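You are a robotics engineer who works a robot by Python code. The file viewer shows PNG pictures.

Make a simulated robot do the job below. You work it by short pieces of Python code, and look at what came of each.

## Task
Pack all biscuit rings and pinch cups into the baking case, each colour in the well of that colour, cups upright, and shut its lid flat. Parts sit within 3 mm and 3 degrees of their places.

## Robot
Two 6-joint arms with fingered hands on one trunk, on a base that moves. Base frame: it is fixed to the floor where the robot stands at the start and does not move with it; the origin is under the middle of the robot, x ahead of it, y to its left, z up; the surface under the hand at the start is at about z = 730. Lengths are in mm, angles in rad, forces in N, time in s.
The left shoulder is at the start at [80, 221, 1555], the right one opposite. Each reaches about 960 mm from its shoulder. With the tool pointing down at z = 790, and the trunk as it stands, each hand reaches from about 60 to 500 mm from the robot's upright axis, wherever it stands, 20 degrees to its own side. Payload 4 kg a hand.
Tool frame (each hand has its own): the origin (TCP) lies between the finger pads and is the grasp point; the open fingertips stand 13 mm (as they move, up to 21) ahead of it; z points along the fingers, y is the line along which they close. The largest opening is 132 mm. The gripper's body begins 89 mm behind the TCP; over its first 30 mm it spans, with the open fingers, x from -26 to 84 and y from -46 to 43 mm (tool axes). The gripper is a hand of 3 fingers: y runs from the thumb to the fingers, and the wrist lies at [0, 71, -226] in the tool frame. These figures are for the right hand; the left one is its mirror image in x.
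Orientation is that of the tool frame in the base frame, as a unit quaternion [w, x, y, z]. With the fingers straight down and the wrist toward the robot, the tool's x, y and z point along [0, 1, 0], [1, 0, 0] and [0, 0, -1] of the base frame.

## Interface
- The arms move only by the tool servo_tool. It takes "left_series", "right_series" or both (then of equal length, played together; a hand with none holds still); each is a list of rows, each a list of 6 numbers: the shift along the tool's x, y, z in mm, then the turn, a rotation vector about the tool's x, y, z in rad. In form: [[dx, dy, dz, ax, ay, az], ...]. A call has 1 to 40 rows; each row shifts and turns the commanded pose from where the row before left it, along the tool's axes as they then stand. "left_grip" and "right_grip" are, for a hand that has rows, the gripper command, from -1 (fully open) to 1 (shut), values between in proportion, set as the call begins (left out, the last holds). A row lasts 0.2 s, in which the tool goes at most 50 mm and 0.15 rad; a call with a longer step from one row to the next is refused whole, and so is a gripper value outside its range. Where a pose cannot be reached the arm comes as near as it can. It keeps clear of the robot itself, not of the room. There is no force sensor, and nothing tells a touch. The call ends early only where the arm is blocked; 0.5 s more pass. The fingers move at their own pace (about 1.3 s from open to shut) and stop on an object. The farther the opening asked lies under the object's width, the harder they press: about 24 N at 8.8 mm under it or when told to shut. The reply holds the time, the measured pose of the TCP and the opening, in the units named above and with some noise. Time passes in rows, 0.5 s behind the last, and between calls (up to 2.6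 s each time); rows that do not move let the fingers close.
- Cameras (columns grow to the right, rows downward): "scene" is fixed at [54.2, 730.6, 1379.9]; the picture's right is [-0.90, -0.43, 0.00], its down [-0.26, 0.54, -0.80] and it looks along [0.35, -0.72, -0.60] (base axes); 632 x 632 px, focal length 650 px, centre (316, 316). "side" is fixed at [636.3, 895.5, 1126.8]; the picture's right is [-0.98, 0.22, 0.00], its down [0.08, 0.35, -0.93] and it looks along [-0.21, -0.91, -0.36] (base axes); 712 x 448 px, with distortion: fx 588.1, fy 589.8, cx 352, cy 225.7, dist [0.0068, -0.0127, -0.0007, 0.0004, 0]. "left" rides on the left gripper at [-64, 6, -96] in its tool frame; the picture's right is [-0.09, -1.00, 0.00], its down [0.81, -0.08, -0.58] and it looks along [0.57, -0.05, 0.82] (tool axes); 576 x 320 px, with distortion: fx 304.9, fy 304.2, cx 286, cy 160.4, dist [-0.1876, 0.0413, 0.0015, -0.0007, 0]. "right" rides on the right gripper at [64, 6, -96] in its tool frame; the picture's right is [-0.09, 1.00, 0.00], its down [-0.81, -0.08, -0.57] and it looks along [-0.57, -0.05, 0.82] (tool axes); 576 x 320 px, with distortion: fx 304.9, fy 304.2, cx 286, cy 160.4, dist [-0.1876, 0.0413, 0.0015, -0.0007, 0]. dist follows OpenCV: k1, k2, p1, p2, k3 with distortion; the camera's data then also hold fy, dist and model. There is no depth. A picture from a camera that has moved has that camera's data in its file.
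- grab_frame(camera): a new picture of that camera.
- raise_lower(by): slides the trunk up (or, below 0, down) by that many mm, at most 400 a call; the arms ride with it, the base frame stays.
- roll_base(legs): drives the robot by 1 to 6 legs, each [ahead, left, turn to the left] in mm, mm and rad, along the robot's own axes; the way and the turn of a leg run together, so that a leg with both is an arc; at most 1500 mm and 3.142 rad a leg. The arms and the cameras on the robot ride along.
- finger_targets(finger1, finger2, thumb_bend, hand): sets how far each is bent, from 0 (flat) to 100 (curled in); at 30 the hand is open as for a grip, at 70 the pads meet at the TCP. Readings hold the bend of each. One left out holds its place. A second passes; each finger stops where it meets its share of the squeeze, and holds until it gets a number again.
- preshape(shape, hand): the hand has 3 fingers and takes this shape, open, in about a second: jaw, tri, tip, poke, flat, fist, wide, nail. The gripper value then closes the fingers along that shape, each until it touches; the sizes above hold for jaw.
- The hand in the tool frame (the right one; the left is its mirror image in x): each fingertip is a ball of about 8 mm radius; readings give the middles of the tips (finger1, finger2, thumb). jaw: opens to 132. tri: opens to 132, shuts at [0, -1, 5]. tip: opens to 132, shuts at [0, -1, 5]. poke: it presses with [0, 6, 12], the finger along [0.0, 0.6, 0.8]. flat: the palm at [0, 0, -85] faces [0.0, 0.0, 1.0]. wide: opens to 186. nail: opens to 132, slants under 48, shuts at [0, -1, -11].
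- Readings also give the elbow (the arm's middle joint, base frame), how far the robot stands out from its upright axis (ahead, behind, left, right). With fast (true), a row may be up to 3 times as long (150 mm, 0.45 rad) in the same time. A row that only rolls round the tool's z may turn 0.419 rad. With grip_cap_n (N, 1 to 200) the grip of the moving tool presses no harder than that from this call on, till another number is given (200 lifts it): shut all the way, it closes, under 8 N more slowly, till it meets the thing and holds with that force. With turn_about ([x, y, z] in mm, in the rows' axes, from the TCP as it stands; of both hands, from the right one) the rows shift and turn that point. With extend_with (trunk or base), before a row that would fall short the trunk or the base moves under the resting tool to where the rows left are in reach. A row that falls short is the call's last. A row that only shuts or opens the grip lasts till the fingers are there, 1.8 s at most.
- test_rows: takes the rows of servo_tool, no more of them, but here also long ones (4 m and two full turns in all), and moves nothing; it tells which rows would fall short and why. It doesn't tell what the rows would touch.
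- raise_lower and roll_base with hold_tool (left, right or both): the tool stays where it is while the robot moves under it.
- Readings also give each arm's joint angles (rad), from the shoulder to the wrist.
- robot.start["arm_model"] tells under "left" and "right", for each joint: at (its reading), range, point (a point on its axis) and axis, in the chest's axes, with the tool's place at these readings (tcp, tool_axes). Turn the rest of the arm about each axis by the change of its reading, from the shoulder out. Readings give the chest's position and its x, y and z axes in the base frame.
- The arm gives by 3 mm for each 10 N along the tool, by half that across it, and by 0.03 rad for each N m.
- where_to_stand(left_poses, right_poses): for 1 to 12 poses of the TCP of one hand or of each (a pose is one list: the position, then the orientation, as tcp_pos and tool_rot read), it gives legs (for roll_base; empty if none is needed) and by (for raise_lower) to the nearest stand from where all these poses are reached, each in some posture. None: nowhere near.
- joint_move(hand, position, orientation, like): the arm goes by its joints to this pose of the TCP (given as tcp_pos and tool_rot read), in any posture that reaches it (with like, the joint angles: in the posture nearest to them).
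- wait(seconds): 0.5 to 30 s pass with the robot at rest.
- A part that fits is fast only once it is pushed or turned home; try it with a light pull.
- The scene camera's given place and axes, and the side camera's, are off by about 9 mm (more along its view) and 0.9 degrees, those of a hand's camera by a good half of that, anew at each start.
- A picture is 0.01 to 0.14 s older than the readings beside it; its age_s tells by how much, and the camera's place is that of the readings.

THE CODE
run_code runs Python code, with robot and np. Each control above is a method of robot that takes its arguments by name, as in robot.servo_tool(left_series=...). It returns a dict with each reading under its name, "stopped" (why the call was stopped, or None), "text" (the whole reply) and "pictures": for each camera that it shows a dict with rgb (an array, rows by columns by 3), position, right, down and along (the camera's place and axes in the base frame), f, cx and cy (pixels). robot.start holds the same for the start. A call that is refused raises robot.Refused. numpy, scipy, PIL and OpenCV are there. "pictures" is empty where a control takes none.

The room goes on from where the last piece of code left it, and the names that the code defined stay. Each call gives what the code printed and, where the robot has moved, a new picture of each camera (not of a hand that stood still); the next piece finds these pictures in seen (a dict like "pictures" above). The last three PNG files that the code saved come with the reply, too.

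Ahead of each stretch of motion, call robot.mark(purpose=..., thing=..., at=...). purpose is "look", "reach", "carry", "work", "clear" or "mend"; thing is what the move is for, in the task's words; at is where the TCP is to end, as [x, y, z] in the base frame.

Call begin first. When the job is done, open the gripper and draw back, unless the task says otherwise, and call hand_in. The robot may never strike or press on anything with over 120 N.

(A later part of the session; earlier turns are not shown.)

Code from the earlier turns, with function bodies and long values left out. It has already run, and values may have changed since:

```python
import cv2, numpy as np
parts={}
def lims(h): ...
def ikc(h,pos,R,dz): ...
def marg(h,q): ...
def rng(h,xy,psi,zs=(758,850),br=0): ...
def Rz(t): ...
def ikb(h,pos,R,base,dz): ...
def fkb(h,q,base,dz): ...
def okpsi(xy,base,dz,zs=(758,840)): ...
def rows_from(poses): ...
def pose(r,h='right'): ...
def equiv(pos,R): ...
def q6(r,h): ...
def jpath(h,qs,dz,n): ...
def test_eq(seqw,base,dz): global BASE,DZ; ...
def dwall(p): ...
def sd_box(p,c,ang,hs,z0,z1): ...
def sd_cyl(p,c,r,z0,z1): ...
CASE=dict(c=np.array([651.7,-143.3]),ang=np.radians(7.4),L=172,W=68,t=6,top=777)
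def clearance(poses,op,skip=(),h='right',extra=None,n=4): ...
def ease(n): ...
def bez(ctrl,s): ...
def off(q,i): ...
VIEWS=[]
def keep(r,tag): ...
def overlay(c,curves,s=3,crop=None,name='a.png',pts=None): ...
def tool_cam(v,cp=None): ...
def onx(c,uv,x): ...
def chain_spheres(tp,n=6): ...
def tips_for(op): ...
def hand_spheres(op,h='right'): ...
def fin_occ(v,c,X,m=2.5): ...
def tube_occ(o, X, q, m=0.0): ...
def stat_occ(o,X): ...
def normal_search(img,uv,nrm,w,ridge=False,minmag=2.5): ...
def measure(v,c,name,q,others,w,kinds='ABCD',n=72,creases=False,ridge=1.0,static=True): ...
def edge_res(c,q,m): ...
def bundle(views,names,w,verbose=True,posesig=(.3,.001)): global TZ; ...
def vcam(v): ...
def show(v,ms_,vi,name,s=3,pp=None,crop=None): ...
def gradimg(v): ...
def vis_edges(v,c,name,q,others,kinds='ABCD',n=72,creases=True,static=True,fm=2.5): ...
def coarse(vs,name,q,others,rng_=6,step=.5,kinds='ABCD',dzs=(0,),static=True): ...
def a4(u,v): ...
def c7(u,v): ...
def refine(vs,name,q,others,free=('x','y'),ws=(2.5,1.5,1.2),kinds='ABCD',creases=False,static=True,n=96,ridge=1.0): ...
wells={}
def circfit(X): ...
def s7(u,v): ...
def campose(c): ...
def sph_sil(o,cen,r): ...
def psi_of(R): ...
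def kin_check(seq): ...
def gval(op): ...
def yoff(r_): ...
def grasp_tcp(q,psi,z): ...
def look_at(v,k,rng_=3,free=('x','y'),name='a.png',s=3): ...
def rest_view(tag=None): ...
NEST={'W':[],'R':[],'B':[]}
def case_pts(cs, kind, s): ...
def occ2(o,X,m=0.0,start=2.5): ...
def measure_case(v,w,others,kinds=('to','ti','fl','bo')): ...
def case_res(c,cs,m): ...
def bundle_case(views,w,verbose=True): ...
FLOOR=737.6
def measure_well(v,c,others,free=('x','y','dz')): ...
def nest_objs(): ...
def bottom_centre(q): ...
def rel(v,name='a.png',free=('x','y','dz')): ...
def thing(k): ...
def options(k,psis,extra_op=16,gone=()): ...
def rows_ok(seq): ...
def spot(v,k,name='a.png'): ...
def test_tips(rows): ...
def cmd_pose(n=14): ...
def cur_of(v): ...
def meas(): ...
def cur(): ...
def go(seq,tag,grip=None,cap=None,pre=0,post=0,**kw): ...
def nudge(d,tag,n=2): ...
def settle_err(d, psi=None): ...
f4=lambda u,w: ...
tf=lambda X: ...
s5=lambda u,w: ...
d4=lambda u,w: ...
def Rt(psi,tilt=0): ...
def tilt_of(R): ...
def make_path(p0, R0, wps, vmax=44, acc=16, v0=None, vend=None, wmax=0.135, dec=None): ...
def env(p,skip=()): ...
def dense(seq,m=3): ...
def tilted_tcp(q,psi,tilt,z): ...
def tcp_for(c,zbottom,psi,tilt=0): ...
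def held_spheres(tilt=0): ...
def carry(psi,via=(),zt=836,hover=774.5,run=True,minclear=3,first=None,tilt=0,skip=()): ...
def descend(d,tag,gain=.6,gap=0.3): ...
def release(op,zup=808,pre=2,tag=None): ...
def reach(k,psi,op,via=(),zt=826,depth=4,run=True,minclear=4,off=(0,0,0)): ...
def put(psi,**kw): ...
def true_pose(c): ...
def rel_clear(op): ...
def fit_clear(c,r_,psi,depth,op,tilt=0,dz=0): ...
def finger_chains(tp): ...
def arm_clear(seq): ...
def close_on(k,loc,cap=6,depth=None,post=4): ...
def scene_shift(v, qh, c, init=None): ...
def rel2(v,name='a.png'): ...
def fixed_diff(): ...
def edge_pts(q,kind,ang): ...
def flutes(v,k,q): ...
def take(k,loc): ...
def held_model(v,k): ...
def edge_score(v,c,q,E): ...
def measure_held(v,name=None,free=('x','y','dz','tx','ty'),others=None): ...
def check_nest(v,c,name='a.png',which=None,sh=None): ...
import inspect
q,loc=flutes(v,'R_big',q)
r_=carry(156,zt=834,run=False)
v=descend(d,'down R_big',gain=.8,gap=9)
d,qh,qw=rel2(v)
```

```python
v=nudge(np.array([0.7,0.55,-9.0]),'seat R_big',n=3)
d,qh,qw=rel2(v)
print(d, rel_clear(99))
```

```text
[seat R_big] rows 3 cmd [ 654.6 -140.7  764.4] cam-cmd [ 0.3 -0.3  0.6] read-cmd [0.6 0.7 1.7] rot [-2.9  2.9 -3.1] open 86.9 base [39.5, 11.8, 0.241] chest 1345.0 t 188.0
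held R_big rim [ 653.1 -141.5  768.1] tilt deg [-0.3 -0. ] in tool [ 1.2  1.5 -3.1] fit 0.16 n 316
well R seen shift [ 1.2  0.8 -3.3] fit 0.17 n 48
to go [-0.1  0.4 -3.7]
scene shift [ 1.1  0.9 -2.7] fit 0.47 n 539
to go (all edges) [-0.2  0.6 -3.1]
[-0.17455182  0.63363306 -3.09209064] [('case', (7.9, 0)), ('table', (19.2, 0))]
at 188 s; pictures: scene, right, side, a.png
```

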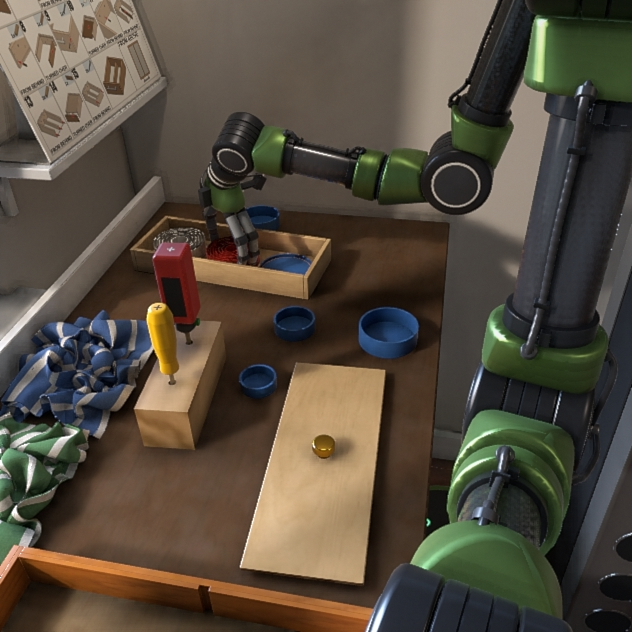

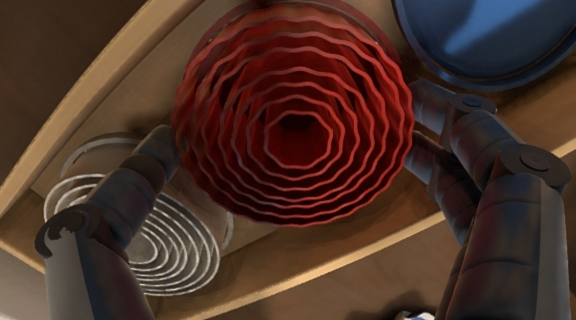

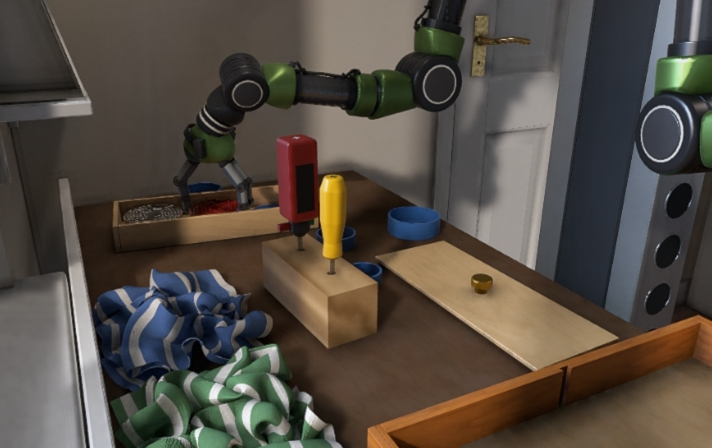

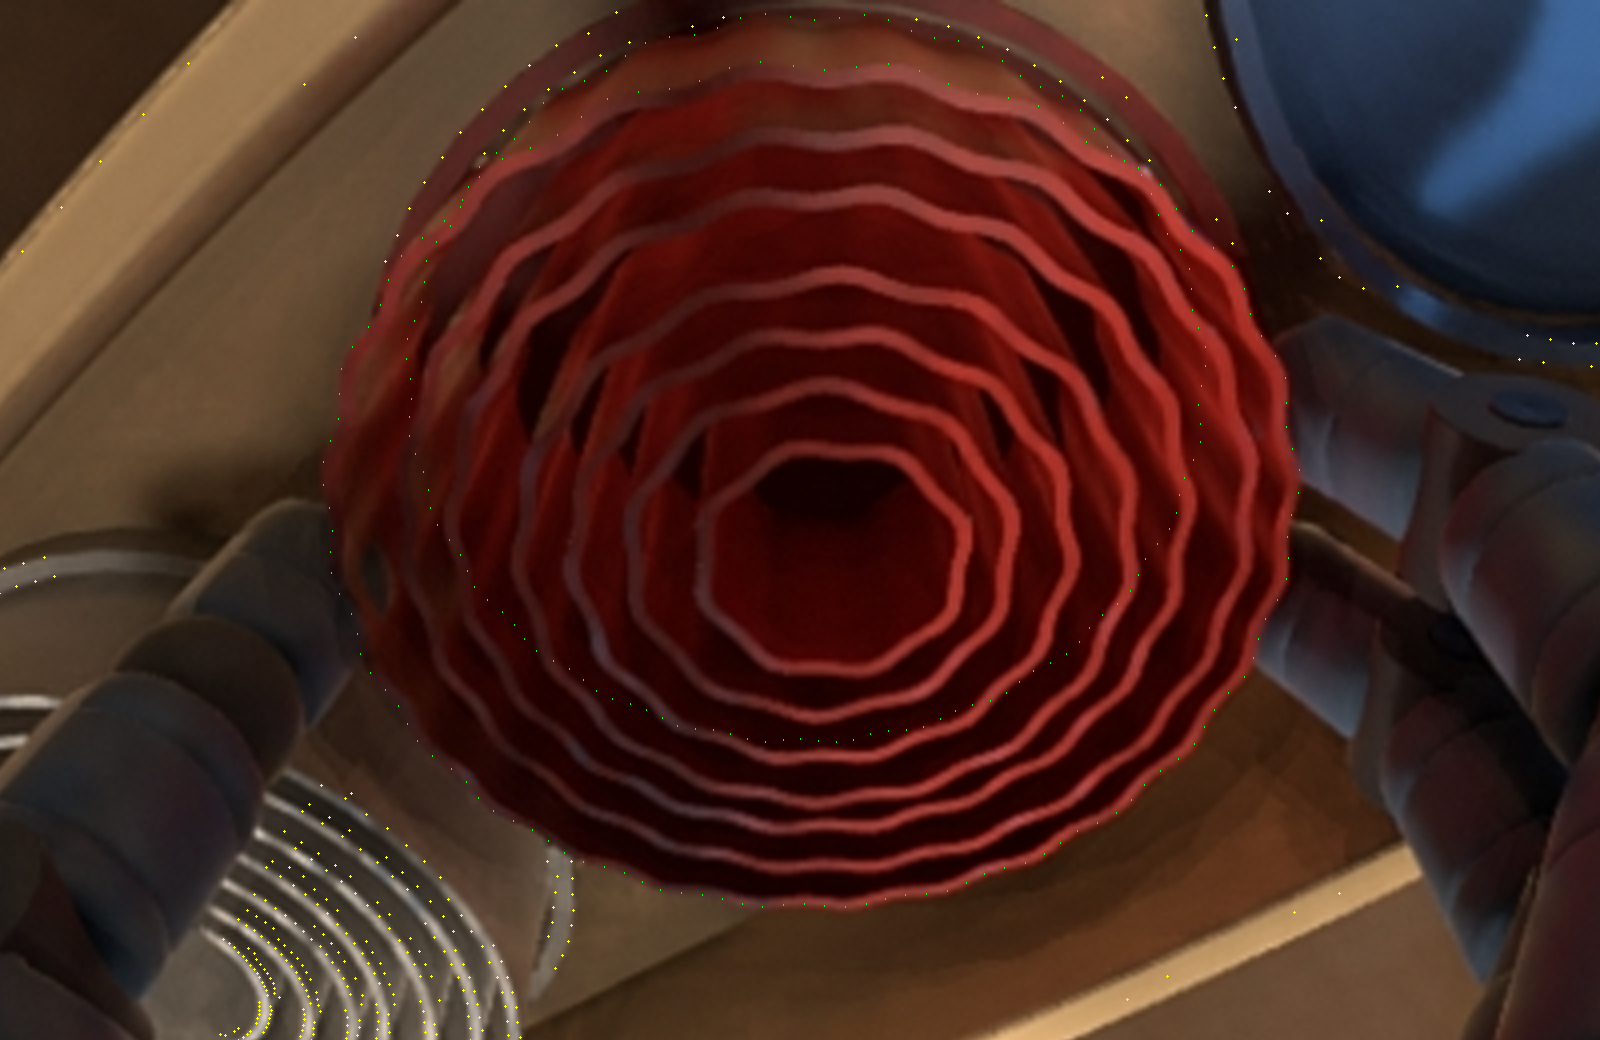

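```python
res=scene_shift(v,qh,'R',init=np.zeros(3))
print(res if not isinstance(res,tuple) else res[0])
sh_=res[0] if isinstance(res,tuple) else res
check_nest(v,'R',sh=np.asarray(sh_))
print(qh)
```

```text
scene shift [ 0.1  0.4 -0. ] fit 0.22 n 750
[ 0.07755195  0.4054959  -0.02480889]
  R_tiny off centre [-0.8  0.4] fit 0.1 | z free: off [-0.8  0.2  0.3] 0.09
  R_small off centre [ 0.2 -0.2] fit 0.1 | z free: off [ 0.1 -0.3  0.1] 0.1
  R_med off centre [0.3 0.3] fit 0.27 | z free: off [ 0.4  0.6 -0.5] 0.08
  R_dark off centre [0.2 1. ] fit 0.14 | z free: off [0.2 0.9 0.2] 0.09
  R_far off centre [-0.  -0.5] fit 0.1 | z free: off [-0.  -0.6  0. ] 0.1
  R_left off centre [-0.3  0.4] fit 0.21 | z free: off [-0.4  0.3  0.2] 0.13
{'x': np.float64(653.0576307076293), 'y': np.float64(-141.5174661608488), 'z': np.float64(768.0869532021142), 'r': np.float64(45.974513872577376), 't': np.float64(1.3256457520350453), 'zb': np.float64(738.0370761883506), 'n': 26, 'A': np.float64(0.4278163009354038), 'ph': np.float64(-0.04143207571897875), 'tx': np.float64(-0.004892782188159047), 'ty': np.float64(-0.0006362067888710866)}
at 188 s; pictures: a.png
```

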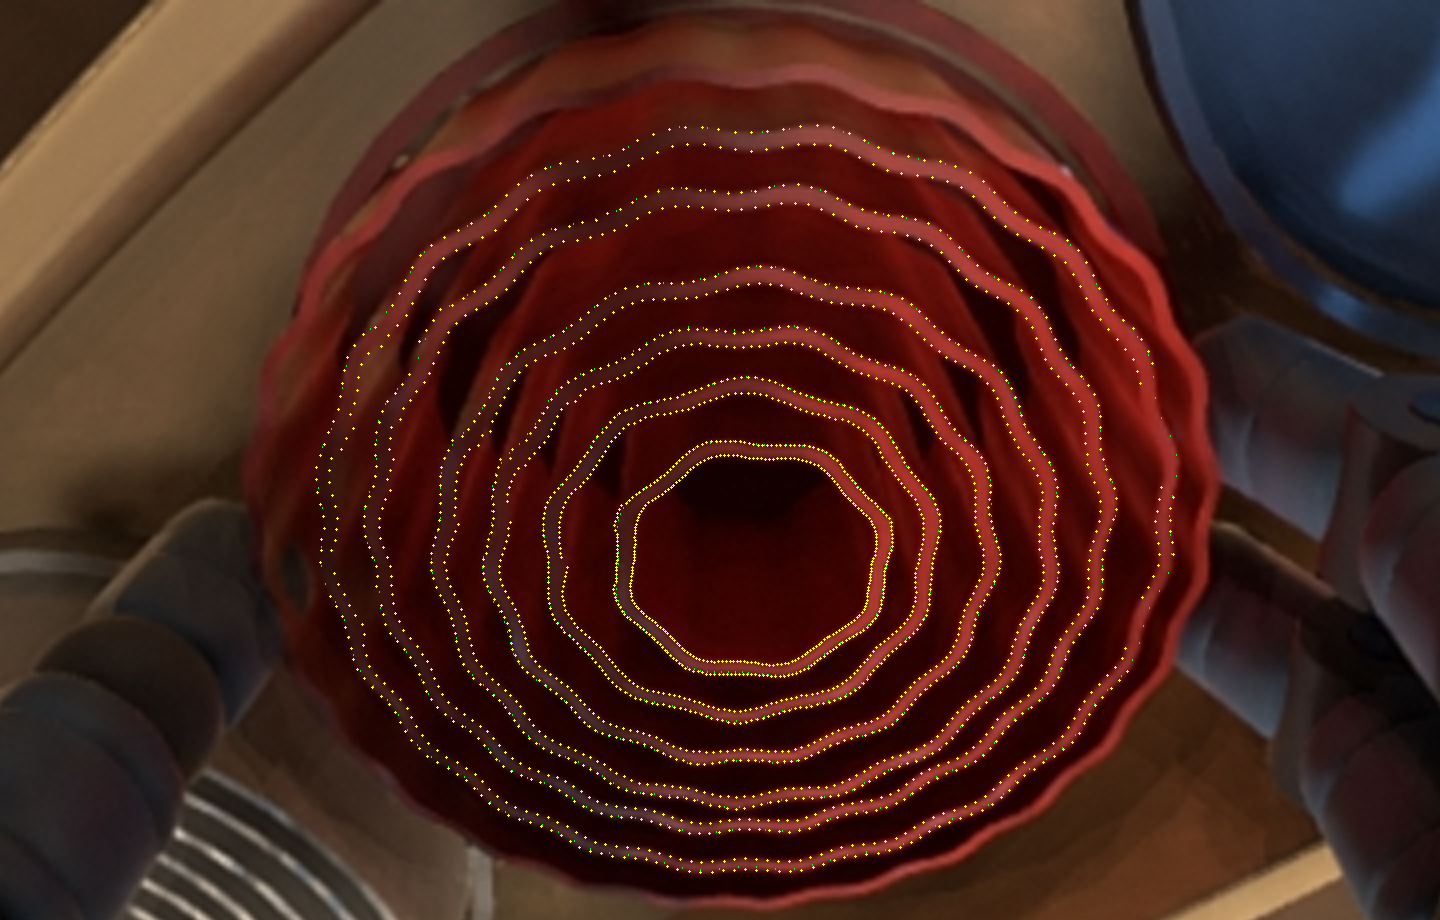

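```python
v=release(99)
res=scene_shift(v,None,'R',init=np.zeros(3)) if False else None
print(check_nest(v,'R'))
print(fixed_diff())
```

```text
[left R_big] rows 6 cmd [ 654.6 -140.7  808. ] cam-cmd [0.  0.2 1.7] read-cmd [ 0.1 -0.4  0.8] rot [-2.1  1.5 -3.9] open 99.3 base [39.5, 11.8, 0.241] chest 1345.0 t 190.5
well R seen shift [ 2.5  0.7 -9.2] fit 0.22 n 27
  R_tiny off centre [-0.3  1.6] fit 0.3 | z free: off [-0.5  1.3  0.9] 0.3
  R_small off centre [ 0.9 -0.3] fit 0.53 | z free: off [ 0.8 -0.3  0.2] 0.53
  R_med off centre [0.2 0. ] fit 0.46 | z free: off [0.1 0.  0.2] 0.46
  R_dark off centre [ 0.9 -0.2] fit 0.46 | z free: off [ 0.9 -0.1 -0.2] 0.45
  R_far off centre [-0.1  0.2] fit 0.46 | z free: off [-0.2  0.2  0. ] 0.48
  R_left off centre [ 0.7 -0.6] fit 0.51 | z free: off [ 0.7 -0.5 -0.3] 0.51
  R_big off centre [-2.4  1.5] fit 0.53 | z free: off [-2.4  1.7 -0.5] 0.47
2.864265826199402
case moved by [-0.04 -0.09 -0.01]
None
at 190 s; pictures: scene, right, side, a.png
```

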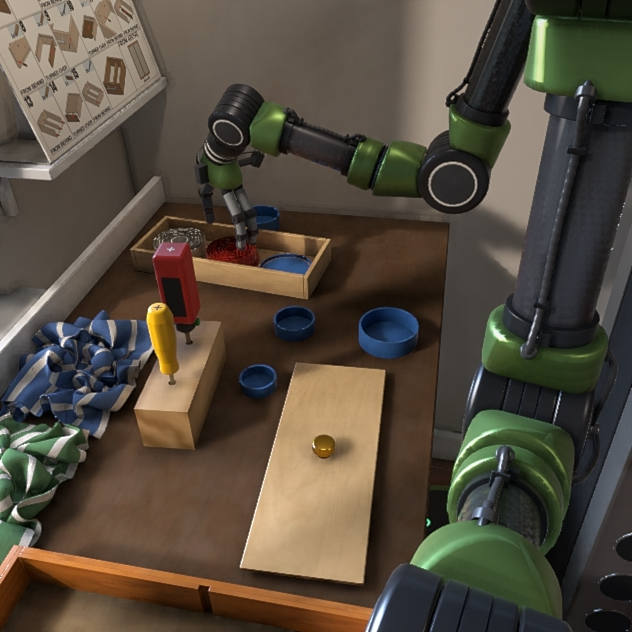

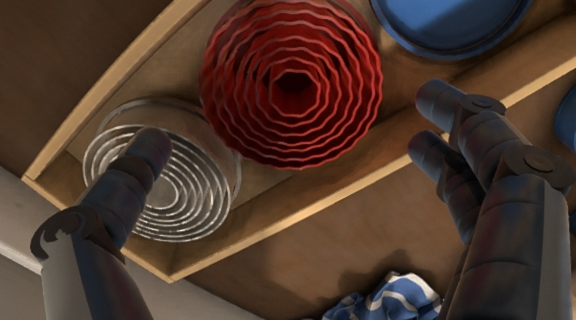

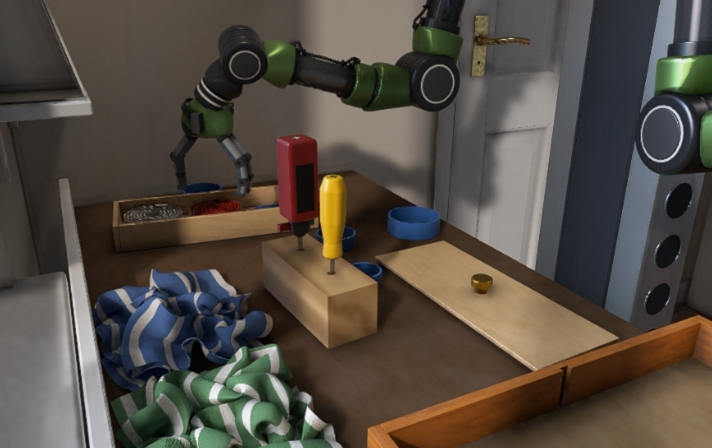

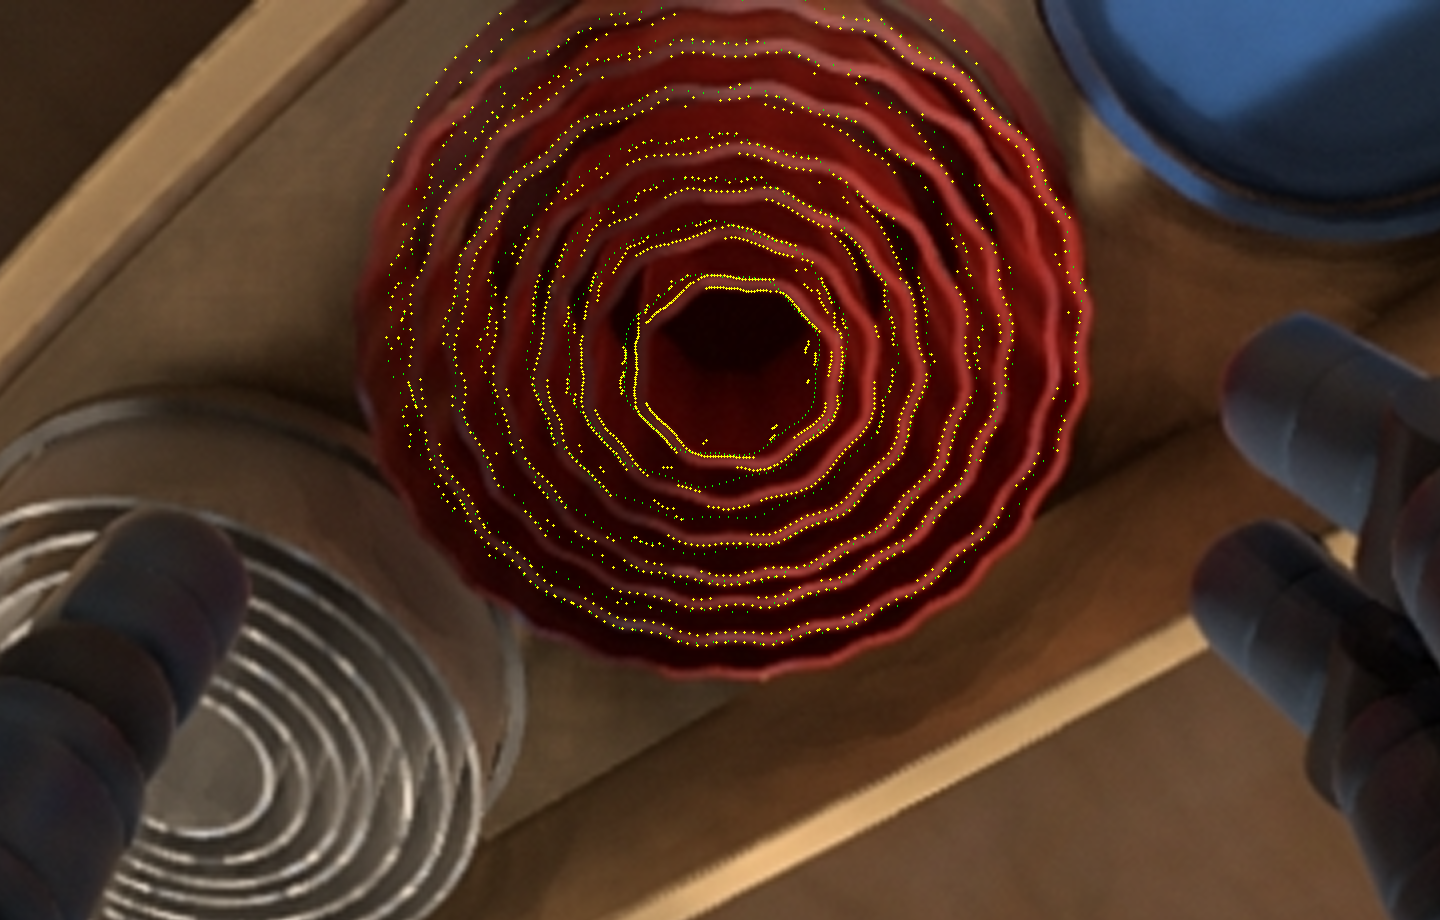

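```python
offs={'R_tiny':(-0.75,0.3),'R_small':(0.15,-0.3),'R_med':(0.35,0.25),'R_dark':(0.2,0.9),'R_far':(0,-0.65),'R_left':(-0.3,0.3),'R_big':(1.1,0.1)}
print(wells['R'])
for q_ in NEST['R']:
    print(q_['name'],round(q_['x'],1),round(q_['y'],1),round(q_['z'],1),round(q_['ph'],3))
    q_['x']=wells['R']['x']+offs[q_['name']][0]; q_['y']=wells['R']['y']+offs[q_['name']][1]
qb=dict(NEST['R'][-1])
for init in ([0,0,0],[0,0,1.5],[-1,0,0],[1,0,1]):
    print(init, scene_shift(v,qb,'R',init=np.array(init,float))[0] if isinstance(scene_shift(v,qb,'R',init=np.array(init,float)),tuple) else '')
import dis
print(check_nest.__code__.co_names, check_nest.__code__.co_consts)
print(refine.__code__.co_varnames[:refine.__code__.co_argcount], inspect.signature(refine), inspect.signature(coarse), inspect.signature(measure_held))
```

```text
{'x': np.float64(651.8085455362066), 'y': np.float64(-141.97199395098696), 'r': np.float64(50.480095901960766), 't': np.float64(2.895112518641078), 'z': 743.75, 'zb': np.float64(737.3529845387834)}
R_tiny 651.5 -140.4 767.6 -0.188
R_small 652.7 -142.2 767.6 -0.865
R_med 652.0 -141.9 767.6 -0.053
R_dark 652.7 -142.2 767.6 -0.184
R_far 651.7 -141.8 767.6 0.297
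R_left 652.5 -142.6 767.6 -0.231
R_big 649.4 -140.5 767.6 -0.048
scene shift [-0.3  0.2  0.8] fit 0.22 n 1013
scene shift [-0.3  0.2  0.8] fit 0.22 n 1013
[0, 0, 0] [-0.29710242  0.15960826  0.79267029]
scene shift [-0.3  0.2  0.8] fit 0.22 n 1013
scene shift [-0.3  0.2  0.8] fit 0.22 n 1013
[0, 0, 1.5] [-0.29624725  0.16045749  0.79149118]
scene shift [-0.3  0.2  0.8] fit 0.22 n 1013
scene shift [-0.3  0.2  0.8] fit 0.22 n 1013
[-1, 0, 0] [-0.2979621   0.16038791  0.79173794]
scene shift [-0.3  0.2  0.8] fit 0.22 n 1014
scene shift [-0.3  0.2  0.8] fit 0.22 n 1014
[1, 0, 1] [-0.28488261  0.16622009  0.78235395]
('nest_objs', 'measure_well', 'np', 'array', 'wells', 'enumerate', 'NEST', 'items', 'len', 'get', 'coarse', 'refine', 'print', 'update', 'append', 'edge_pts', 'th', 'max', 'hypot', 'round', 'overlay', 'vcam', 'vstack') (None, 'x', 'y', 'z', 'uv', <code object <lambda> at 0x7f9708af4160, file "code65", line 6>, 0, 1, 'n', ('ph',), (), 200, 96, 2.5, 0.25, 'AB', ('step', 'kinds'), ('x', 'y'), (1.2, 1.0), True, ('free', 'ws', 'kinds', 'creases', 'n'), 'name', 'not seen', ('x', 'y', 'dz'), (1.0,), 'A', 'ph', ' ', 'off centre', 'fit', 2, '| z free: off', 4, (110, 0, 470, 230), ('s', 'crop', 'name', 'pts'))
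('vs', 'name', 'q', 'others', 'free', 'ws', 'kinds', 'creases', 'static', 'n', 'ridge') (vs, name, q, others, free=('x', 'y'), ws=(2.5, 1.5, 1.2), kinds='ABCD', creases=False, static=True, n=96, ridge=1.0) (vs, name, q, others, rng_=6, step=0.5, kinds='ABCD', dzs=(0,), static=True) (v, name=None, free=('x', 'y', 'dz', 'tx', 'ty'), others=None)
at 190 s; pictures: none, as the robot has not moved
```

```python
sh_=np.array([-0.297,0.16,0.79])
print(check_nest(v,'R',sh=sh_))
print(check_nest(v,'R',sh=sh_))
```

```text
R_tiny off centre [-0.7  0.4] fit 0.1 | z free: off [-0.7  0.4 -0.1] 0.11
  R_small off centre [ 0.2 -0.2] fit 0.12 | z free: off [ 0.2 -0.2 -0. ] 0.12
  R_med off centre [0.4 0.3] fit 0.25 | z free: off [ 0.5  0.6 -0.8] 0.09
  R_dark off centre [0.3 1. ] fit 0.11 | z free: off [0.3 0.9 0.2] 0.09
  R_far off centre [ 0.1 -0.6] fit 0.09 | z free: off [ 0.1 -0.6 -0. ] 0.09
  R_left off centre [-0.3  0.4] fit 0.16 | z free: off [-0.3  0.3  0.2] 0.14
  R_big off centre [1.4 0.2] fit 0.22 | z free: off [1.4 0.1 0.4] 0.18
1.452166791520637
  R_tiny off centre [-0.7  0.4] fit 0.1 | z free: off [-0.7  0.4 -0.1] 0.11
  R_small off centre [ 0.2 -0.2] fit 0.12 | z free: off [ 0.2 -0.2 -0. ] 0.12
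  R_med off centre [0.4 0.3] fit 0.25 | z free: off [ 0.5  0.6 -0.8] 0.09
  R_dark off centre [0.3 1. ] fit 0.11 | z free: off [0.3 0.9 0.2] 0.09
  R_far off centre [ 0.1 -0.6] fit 0.09 | z free: off [ 0.1 -0.6 -0. ] 0.09
  R_left off centre [-0.3  0.4] fit 0.16 | z free: off [-0.3  0.3  0.2] 0.14
  R_big off centre [1.4 0.2] fit 0.22 | z free: off [1.4 0.1 0.4] 0.18
1.4524160661757
at 190 s; pictures: a.png
```

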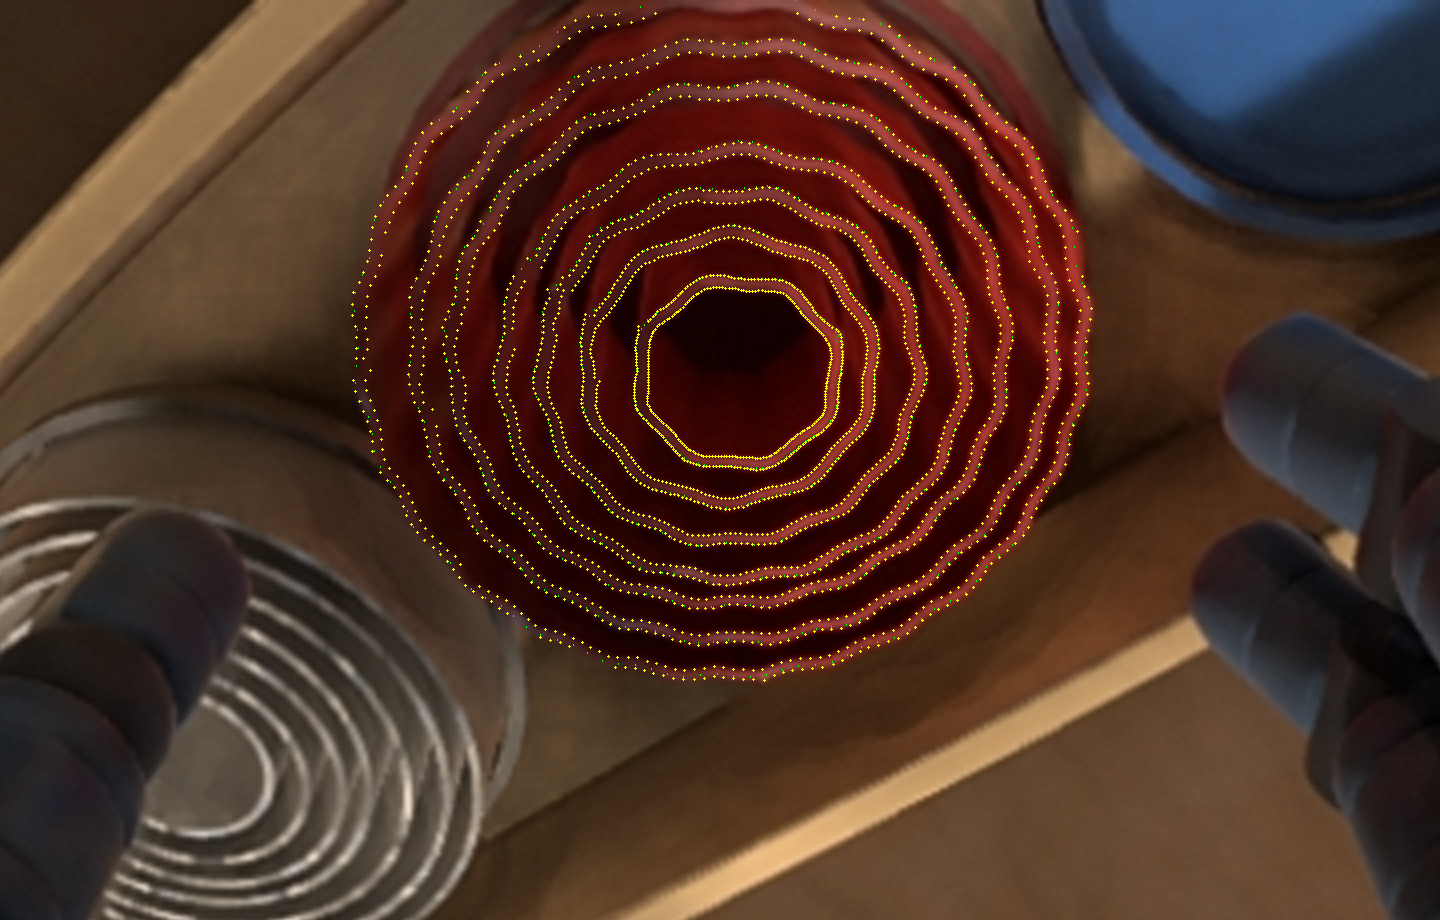

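```python
print(wells['B'],CASE)
for op in (90,97):
  for dep in (3,1.5,0,-1.5):
    print(op,dep,[(ps,tuple(float(x) for x in fit_clear('B',46.2,ps,dep,op,0))) for ps in (132,136,139,142,145,148,152)])
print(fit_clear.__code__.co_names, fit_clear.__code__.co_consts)
print(type(VIEWS), len(VIEWS), list(VIEWS.keys())[-25:] if isinstance(VIEWS,dict) else VIEWS[-1].keys())
```

```text
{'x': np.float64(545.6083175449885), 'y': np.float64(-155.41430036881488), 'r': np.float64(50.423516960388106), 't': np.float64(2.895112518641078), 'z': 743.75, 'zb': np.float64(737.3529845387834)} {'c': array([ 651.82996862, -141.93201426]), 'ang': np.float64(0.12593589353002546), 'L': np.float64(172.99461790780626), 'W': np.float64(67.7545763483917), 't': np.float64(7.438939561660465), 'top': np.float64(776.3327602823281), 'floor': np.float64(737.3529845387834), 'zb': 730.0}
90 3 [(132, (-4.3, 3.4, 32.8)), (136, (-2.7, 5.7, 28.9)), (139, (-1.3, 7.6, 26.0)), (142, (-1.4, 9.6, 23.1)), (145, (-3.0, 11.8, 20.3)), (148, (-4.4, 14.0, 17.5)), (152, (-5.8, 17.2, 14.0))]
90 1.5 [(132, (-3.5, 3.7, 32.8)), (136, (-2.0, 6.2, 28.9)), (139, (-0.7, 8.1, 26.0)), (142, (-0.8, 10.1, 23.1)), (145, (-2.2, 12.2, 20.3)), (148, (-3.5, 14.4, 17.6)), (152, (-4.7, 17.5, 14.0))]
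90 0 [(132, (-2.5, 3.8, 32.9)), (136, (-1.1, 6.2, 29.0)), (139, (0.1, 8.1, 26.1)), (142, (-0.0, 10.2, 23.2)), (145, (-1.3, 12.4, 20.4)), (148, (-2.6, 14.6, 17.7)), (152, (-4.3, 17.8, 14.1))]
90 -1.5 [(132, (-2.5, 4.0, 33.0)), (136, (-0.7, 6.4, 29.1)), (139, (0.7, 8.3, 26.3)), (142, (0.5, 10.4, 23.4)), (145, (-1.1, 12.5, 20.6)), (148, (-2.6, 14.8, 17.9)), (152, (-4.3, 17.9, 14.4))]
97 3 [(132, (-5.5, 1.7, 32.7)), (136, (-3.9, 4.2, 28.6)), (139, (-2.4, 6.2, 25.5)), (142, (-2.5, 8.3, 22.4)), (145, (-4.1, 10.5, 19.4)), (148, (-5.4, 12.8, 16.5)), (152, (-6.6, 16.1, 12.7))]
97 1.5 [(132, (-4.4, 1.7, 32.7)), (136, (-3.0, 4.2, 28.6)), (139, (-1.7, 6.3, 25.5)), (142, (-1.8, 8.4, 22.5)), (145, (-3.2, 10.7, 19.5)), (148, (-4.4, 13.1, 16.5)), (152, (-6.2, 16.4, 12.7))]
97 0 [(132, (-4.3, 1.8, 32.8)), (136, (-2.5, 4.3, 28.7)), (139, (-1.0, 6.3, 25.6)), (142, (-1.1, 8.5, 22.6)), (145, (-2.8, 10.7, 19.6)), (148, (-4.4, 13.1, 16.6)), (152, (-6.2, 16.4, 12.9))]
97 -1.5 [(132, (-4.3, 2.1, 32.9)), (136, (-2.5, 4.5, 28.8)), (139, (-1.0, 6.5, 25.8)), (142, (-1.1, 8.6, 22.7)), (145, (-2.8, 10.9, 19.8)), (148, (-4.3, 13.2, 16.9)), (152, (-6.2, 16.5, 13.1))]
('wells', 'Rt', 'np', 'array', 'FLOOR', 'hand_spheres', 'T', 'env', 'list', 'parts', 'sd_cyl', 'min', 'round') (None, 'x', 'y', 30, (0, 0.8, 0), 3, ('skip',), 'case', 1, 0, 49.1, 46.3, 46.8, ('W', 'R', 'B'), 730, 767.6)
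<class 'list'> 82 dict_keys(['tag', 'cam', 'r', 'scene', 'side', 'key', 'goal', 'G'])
at 190 s; pictures: none, as the robot has not moved
```

```python
for tilt in (-12,-8,-4,4,8,12):
    print('tilt',tilt,[(dep,ps,tuple(float(x) for x in fit_clear('B',46.2,ps,dep,93,tilt))) for dep in (2,) for ps in (137,140,143)])
for ps in (40,45,50,55,60,65):
    print(ps,tuple(float(x) for x in fit_clear('B',46.2,ps,2,97,0)))
print(Rt(140,8).round(2))
p0,R0=cur()
for ps in (45,60,75,90,110,140):
    seq=make_path(p0,R0,[(545.6,-155.4,830,ps,30),(545.6,-155.4,766,ps,0)])
    print(ps,end=' '); r_=kin_check(seq); print(r_ if r_ is not None and not isinstance(r_,(list,np.ndarray)) else '')
H=hand_spheres(93); print(type(H), np.shape(H[0]) if isinstance(H,tuple) else np.shape(H))
```

```text
tilt -12 [(2, 137, (2.4, -0.4, 26.6)), (2, 140, (3.8, 1.8, 23.4)), (2, 143, (2.5, 4.1, 20.2))]
tilt -8 [(2, 137, (1.5, 2.3, 27.1)), (2, 140, (2.8, 4.2, 24.0)), (2, 143, (1.6, 6.3, 20.9))]
tilt -4 [(2, 137, (-0.5, 4.0, 27.4)), (2, 140, (1.0, 6.1, 24.3)), (2, 143, (-0.3, 8.3, 21.3))]
tilt 4 [(2, 137, (-3.9, 6.9, 28.1)), (2, 140, (-2.3, 8.8, 25.2)), (2, 143, (-3.5, 10.9, 22.3))]
tilt 8 [(2, 137, (-4.3, 7.9, 28.3)), (2, 140, (-2.7, 9.8, 25.4)), (2, 143, (-3.9, 11.9, 22.5))]
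tilt 12 [(2, 137, (-5.3, 8.7, 28.7)), (2, 140, (-3.7, 10.6, 25.9)), (2, 143, (-4.9, 12.7, 23.1))]
40 (7.7, -1.2, 1.4)
45 (4.0, 1.8, 5.1)
50 (0.8, 5.2, 9.2)
55 (-1.9, 6.6, 13.8)
60 (-4.1, 3.2, 18.7)
65 (-5.5, 0.3, 23.8)
[[-0.64 -0.76  0.11]
 [-0.77  0.64 -0.09]
 [ 0.   -0.14 -0.99]]
45 joint margin -0.34, max joint step 0.15, min elbow bend 1.58
60 joint margin -0.22, max joint step 0.13, min elbow bend 1.62
75 joint margin -0.09, max joint step 0.13, min elbow bend 1.67
90 joint margin 0.06, max joint step 0.12, min elbow bend 1.71
110 joint margin 0.29, max joint step 0.11, min elbow bend 1.71
140 joint margin 0.46, max joint step 0.10, min elbow bend 1.71
<class 'numpy.ndarray'> (36, 4)
at 190 s; pictures: none, as the robot has not moved
```

```python
print(hand_spheres(88).round(1)[:24])
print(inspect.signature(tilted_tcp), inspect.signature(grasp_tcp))
def cupfit(psi,tilt,fdepth,op,gap=0,r=46.2,c='B'):
    # fdepth: finger tip centres below the cup's rim
    R=Rt(psi,tilt); w=wells[c]
    H=hand_spheres(op)
    Hc=hand_spheres(2*r-5.5)
    # tip centres when closed on the cup
    yf=np.sqrt((r+6.8)**2-12.2**2); yt=-(r+6.3)
    ct=np.cos(np.radians(tilt))
    f=np.array([0,(yf-yt)/2/ct,4.8]); t=np.array([0,-(yf-yt)/2/ct-0.3,4.0])
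    fw=R@f; u=np.array([np.cos(np.radians(psi)),np.sin(np.radians(psi)),0])
    p=np.array([w['x'],w['y'],FLOOR+30+gap-fdepth])+u*yf-fw
    tw=p+R@t
    P=p+H[:,:3]@R.T
    a=CASE['ang']; M=np.array([[np.cos(a),np.sin(a)],[-np.sin(a),np.cos(a)]])
    L=(P[:,:2]-CASE['c'])@M.T
    dx=CASE['L']-CASE['t']-np.abs(L[:,0]); dy=CASE['W']-CASE['t']-np.abs(L[:,1])
    dh=np.minimum(dx,dy); dzz=np.maximum(P[:,2]-CASE['top'],0)
    dist=np.where(dh>0,np.hypot(dh,dzz),dzz)-H[:,3]
    fi=H[:,1]>0
    rim=np.hypot(max(np.hypot(tw[0]-w['x'],tw[1]-w['y'])-50.4,0),tw[2]-743.75)-8
    return [round(float(x),1) for x in (dist[fi].min(),dist[~fi].min(),rim,FLOOR+30+gap-tw[2])]
for tilt in (0,-3,-5,-6.5):
    for fd in (4,5.5):
        for gap in (0,2.5):
            print(tilt,fd,gap,'closed',cupfit(140.5,tilt,fd,87,gap),'open',cupfit(140.5,tilt,fd,95,gap))
print([ (i,v_['tag']) for i,v_ in enumerate(VIEWS)][-40:])
```

```text
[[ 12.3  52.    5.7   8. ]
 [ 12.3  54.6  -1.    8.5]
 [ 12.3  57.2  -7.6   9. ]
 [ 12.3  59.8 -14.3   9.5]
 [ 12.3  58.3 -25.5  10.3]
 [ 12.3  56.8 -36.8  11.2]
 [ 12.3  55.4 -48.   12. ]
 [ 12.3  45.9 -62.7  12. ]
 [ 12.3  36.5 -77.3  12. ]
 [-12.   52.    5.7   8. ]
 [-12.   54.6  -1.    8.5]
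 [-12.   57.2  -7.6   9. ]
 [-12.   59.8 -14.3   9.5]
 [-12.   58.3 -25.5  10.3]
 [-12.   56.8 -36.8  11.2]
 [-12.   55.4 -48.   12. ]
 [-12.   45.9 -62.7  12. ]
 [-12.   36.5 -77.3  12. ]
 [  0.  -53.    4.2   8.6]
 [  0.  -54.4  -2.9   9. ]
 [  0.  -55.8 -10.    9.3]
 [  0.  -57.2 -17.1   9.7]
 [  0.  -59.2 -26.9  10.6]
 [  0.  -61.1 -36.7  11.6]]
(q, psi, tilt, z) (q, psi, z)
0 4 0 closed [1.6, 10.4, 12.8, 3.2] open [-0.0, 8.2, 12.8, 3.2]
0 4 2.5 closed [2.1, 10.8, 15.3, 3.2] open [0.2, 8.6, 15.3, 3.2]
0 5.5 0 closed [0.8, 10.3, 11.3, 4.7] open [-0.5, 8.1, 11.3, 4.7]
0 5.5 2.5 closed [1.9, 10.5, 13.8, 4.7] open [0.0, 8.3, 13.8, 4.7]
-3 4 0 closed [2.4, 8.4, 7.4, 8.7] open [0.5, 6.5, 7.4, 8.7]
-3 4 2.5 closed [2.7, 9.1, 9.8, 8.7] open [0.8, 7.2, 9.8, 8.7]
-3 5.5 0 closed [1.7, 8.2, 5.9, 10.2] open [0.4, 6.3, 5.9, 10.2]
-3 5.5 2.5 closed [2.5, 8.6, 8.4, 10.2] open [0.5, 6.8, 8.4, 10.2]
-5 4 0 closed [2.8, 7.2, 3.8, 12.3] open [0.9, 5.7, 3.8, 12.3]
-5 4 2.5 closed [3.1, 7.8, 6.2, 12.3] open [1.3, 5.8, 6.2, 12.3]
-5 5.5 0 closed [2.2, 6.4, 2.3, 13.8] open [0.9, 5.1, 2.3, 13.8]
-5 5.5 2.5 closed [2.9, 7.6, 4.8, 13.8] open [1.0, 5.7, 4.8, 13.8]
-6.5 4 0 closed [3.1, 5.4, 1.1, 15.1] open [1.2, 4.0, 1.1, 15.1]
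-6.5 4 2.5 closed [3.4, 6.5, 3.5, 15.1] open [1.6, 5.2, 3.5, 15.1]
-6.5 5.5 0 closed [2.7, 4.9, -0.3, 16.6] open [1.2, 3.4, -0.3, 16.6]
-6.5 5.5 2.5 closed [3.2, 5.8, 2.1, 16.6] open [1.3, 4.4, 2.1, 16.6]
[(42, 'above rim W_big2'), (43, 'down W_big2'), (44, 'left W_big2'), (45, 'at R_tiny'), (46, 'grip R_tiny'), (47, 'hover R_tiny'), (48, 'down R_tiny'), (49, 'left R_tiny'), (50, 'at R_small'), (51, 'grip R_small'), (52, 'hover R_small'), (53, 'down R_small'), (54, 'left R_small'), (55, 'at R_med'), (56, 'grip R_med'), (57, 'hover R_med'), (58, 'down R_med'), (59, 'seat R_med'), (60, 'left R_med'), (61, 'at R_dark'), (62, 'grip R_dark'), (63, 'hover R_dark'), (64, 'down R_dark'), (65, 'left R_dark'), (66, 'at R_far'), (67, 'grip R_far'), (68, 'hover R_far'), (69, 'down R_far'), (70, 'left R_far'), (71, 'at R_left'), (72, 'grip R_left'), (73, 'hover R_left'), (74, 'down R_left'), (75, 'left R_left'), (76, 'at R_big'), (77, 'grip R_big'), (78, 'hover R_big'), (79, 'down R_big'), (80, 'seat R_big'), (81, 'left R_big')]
at 190 s; pictures: none, as the robot has not moved
```

```python
parts['B_big']['r']=46.4
options('B_big',[135,140,145,150,160,170])
for ps in (140.5,150,160):
    seq=reach('B_big',ps,110,zt=815,depth=0,run=False)
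    try: print('   ',rows_ok(seq), arm_clear(seq))
    except Exception as ex: print('err',ex)
```

```text
B_big 135 joint margin 0.01, max joint step 0.07, min elbow bend 2.12 [('table', (10.2, 0)), ('lid', (26.2, 0)), ('B_med', (90.8, 0)), ('case', (111.3, 0))]
B_big 140 joint margin 0.06, max joint step 0.07, min elbow bend 2.13 [('table', (10.2, 0)), ('lid', (30.7, 0)), ('B_med', (85.4, 0)), ('case', (107.8, 0))]
B_big 145 joint margin 0.12, max joint step 0.07, min elbow bend 2.14 [('table', (10.2, 0)), ('lid', (35.6, 0)), ('B_med', (80.1, 0)), ('case', (104.9, 0))]
B_big 150 joint margin 0.18, max joint step 0.07, min elbow bend 2.15 [('table', (10.2, 0)), ('lid', (40.8, 0)), ('B_med', (75.0, 0)), ('case', (102.6, 0))]
B_big 160 joint margin 0.20, max joint step 0.07, min elbow bend 2.17 [('table', (10.2, 0)), ('lid', (51.7, 0)), ('B_med', (65.6, 0)), ('case', (100.0, 0))]
B_big 170 joint margin 0.18, max joint step 0.07, min elbow bend 2.18 [('table', (10.2, 0)), ('B_med', (57.8, 0)), ('lid', (62.8, 0)), ('case', (100.3, 0))]
14 joint margin 0.14, max joint step 0.18, min elbow bend 1.71 [('table', (14.2, 39)), ('case', (17.1, 5)), ('lid', (31.7, 39)), ('B_med', (44.1, 15))]
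    None [('wall', 145, 11), ('table', 172, 2), ('redtool', 173, 4)]
14 joint margin 0.25, max joint step 0.19, min elbow bend 1.71 [('table', (14.2, 39)), ('case', (17.2, 6)), ('lid', (41.4, 39)), ('B_med', (45.2, 15))]
    None [('wall', 135, 11), ('table', 172, 2), ('redtool', 177, 4)]
14 joint margin 0.24, max joint step 0.20, min elbow bend 1.71 [('table', (14.2, 39)), ('case', (17.2, 6)), ('B_med', (47.0, 15)), ('lid', (52.3, 39))]
    None [('wall', 126, 11), ('table', 172, 2), ('redtool', 180, 4)]
at 190 s; pictures: scene, side
```

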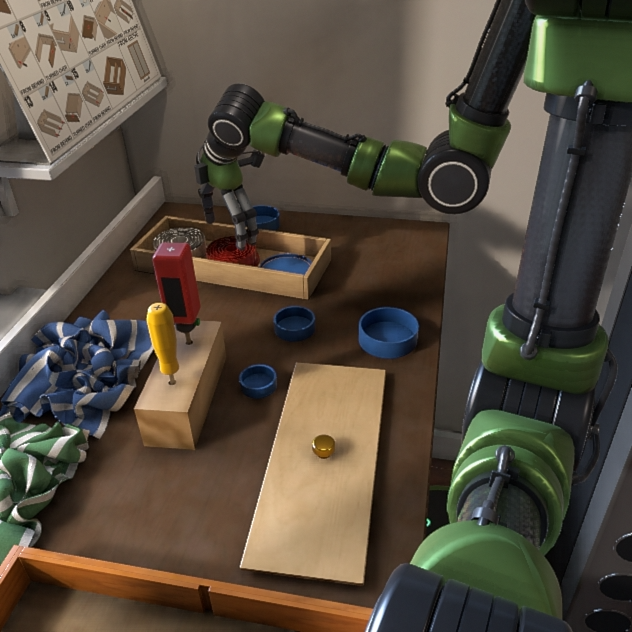

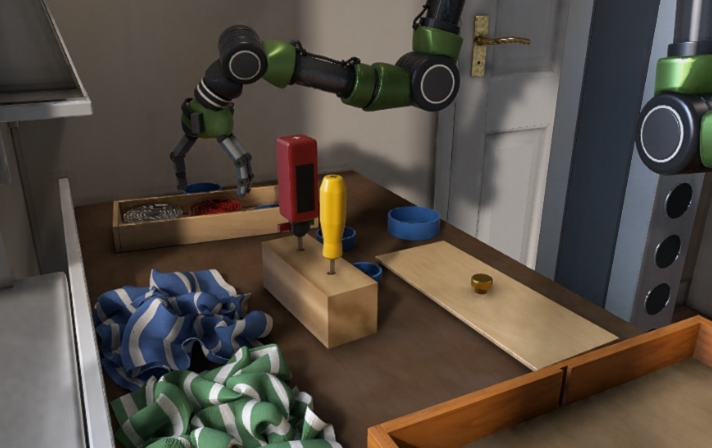

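```python
v=reach('B_big',152,110,zt=815,depth=0)
q,loc,e=spot(v,'B_big')
print(q)
```

```text
14 joint margin 0.26, max joint step 0.19, min elbow bend 1.71 [('table', (14.2, 39)), ('case', (17.2, 6)), ('lid', (43.6, 39)), ('B_med', (45.5, 15))]
[at B_big] rows 13 cmd [305.9 -49.2 759.4] cam-cmd [-3.3 -0.6 -0.4] read-cmd [-2.1  0.1 -1.3] rot [ 0.7 -1.3 -3.3] open 111.1 base [39.5, 11.8, 0.243] chest 1344.9 t 193.6
B_big seen shift [-0.1  1.8  2.1] fit 0.23 n 148 rim centre in tool [-3.3 -1.7 -2.5]
{'x': np.float64(305.6530491782948), 'y': np.float64(-47.615350799753685), 'z': np.float64(761.4993425228338), 'r': 46.4, 't': np.float64(2.846832780713667), 'zb': np.float64(731.9369229797683), 'zi': np.float64(735.4369229797683)}
at 194 s; pictures: scene, right, side, a.png
```

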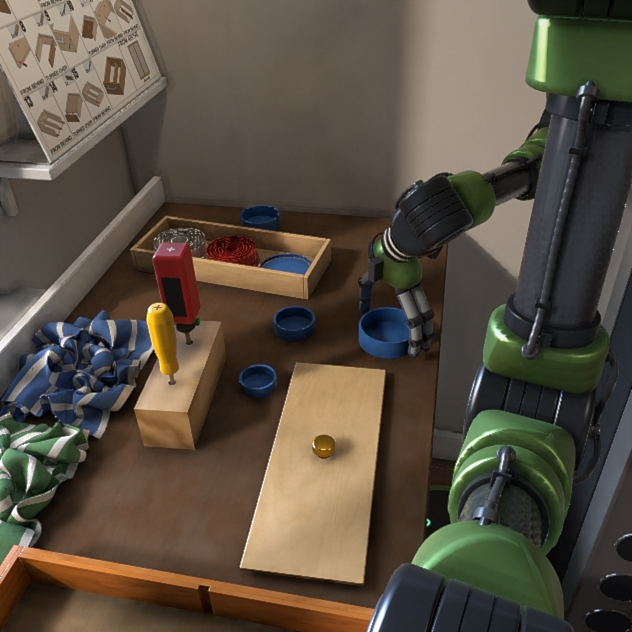

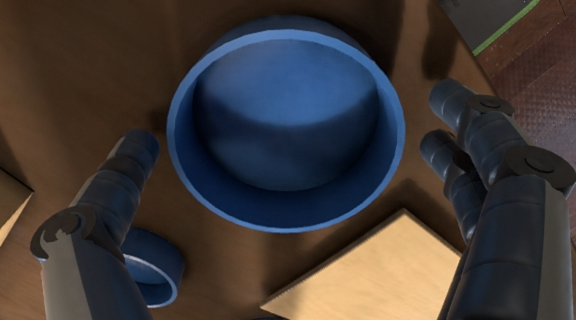

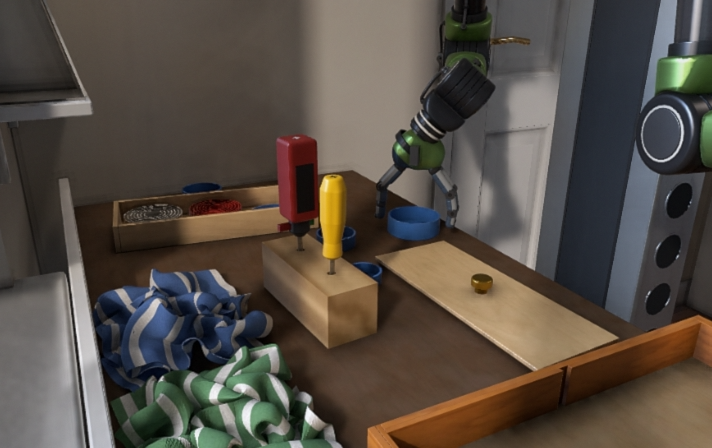

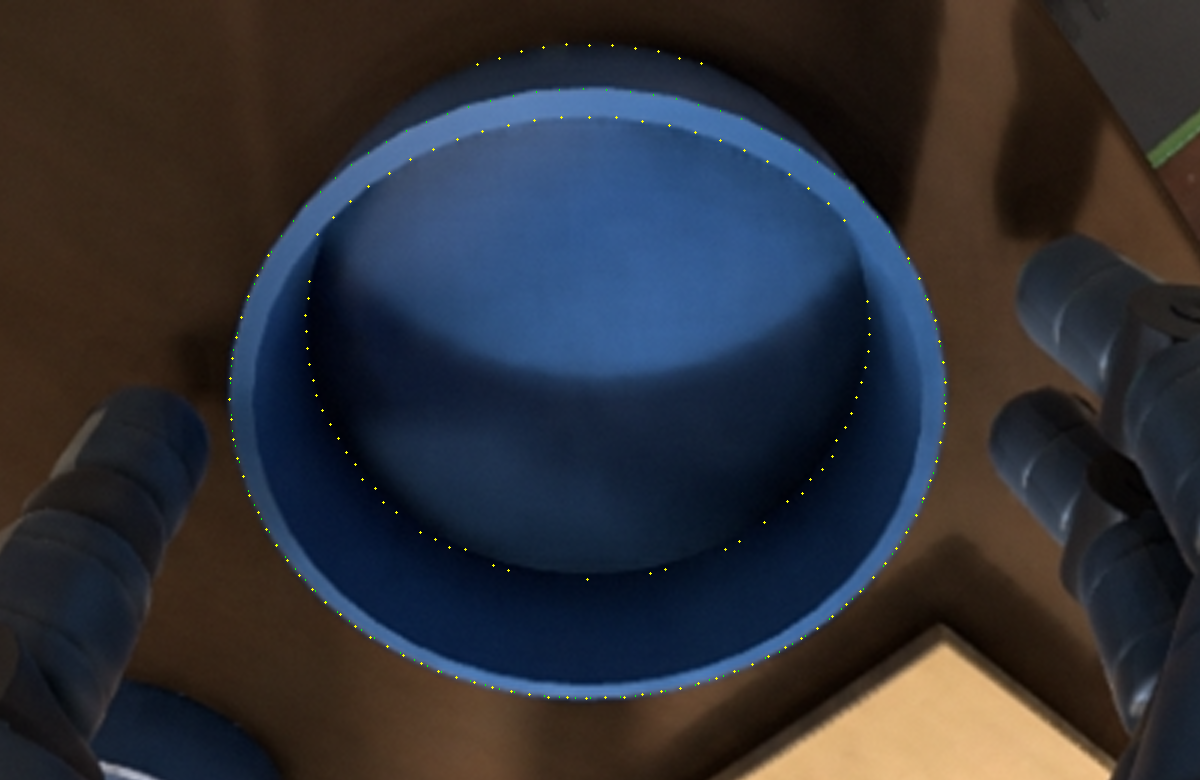

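```python
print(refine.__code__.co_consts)
vv=[vcam(v)]
out=refine(vv,'B_big',dict(q),{},free=('x','y','r','zb','zi','t'),ws=(1.5,1.2,1.0),creases=True,n=160)
print(type(out), out[0] if isinstance(out,tuple) else out)
qq=out[0]
print('h',qq['z']-qq['zb'],'h/r',(qq['z']-qq['zb'])/qq['r'],'floor',qq['zi']-qq['zb'])
```

```text
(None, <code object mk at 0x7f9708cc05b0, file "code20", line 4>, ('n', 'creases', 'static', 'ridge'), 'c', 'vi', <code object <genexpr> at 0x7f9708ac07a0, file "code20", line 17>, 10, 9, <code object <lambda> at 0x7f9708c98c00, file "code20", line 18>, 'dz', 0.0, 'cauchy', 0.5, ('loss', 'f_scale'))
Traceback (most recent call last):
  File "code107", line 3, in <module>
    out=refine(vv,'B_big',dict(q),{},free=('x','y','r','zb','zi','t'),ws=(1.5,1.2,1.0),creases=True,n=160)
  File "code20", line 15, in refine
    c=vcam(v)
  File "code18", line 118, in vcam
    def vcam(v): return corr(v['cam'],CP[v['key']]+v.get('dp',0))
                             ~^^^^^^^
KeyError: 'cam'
at 194 s; pictures: none, as the robot has not moved
```

```python
out=refine([v],'B_big',dict(q),{},free=('x','y','r','zb','zi','t'),ws=(1.5,1.2,1.0),creases=True,n=160)
print(type(out), len(out), out[0] if isinstance(out,tuple) else out)
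qq=out[0]
print('h',qq['z']-qq['zb'],'h/r',(qq['z']-qq['zb'])/qq['r'],'floor',qq['zi']-qq['zb'])
print(out[1] if np.isscalar(out[1]) else type(out[1]))
```

```text
<class 'tuple'> 3 {'x': np.float64(305.5620160376682), 'y': np.float64(-47.76196533962976), 'z': np.float64(761.4993425228338), 'r': np.float64(46.4442999501437), 't': np.float64(3.105264445510082), 'zb': np.float64(732.7819080334955), 'zi': np.float64(734.6673546722519)}
h 28.717434489338302 h/r 0.6183198911419796 floor 1.8854466387564344
<class 'list'>
at 194 s; pictures: none, as the robot has not moved
```

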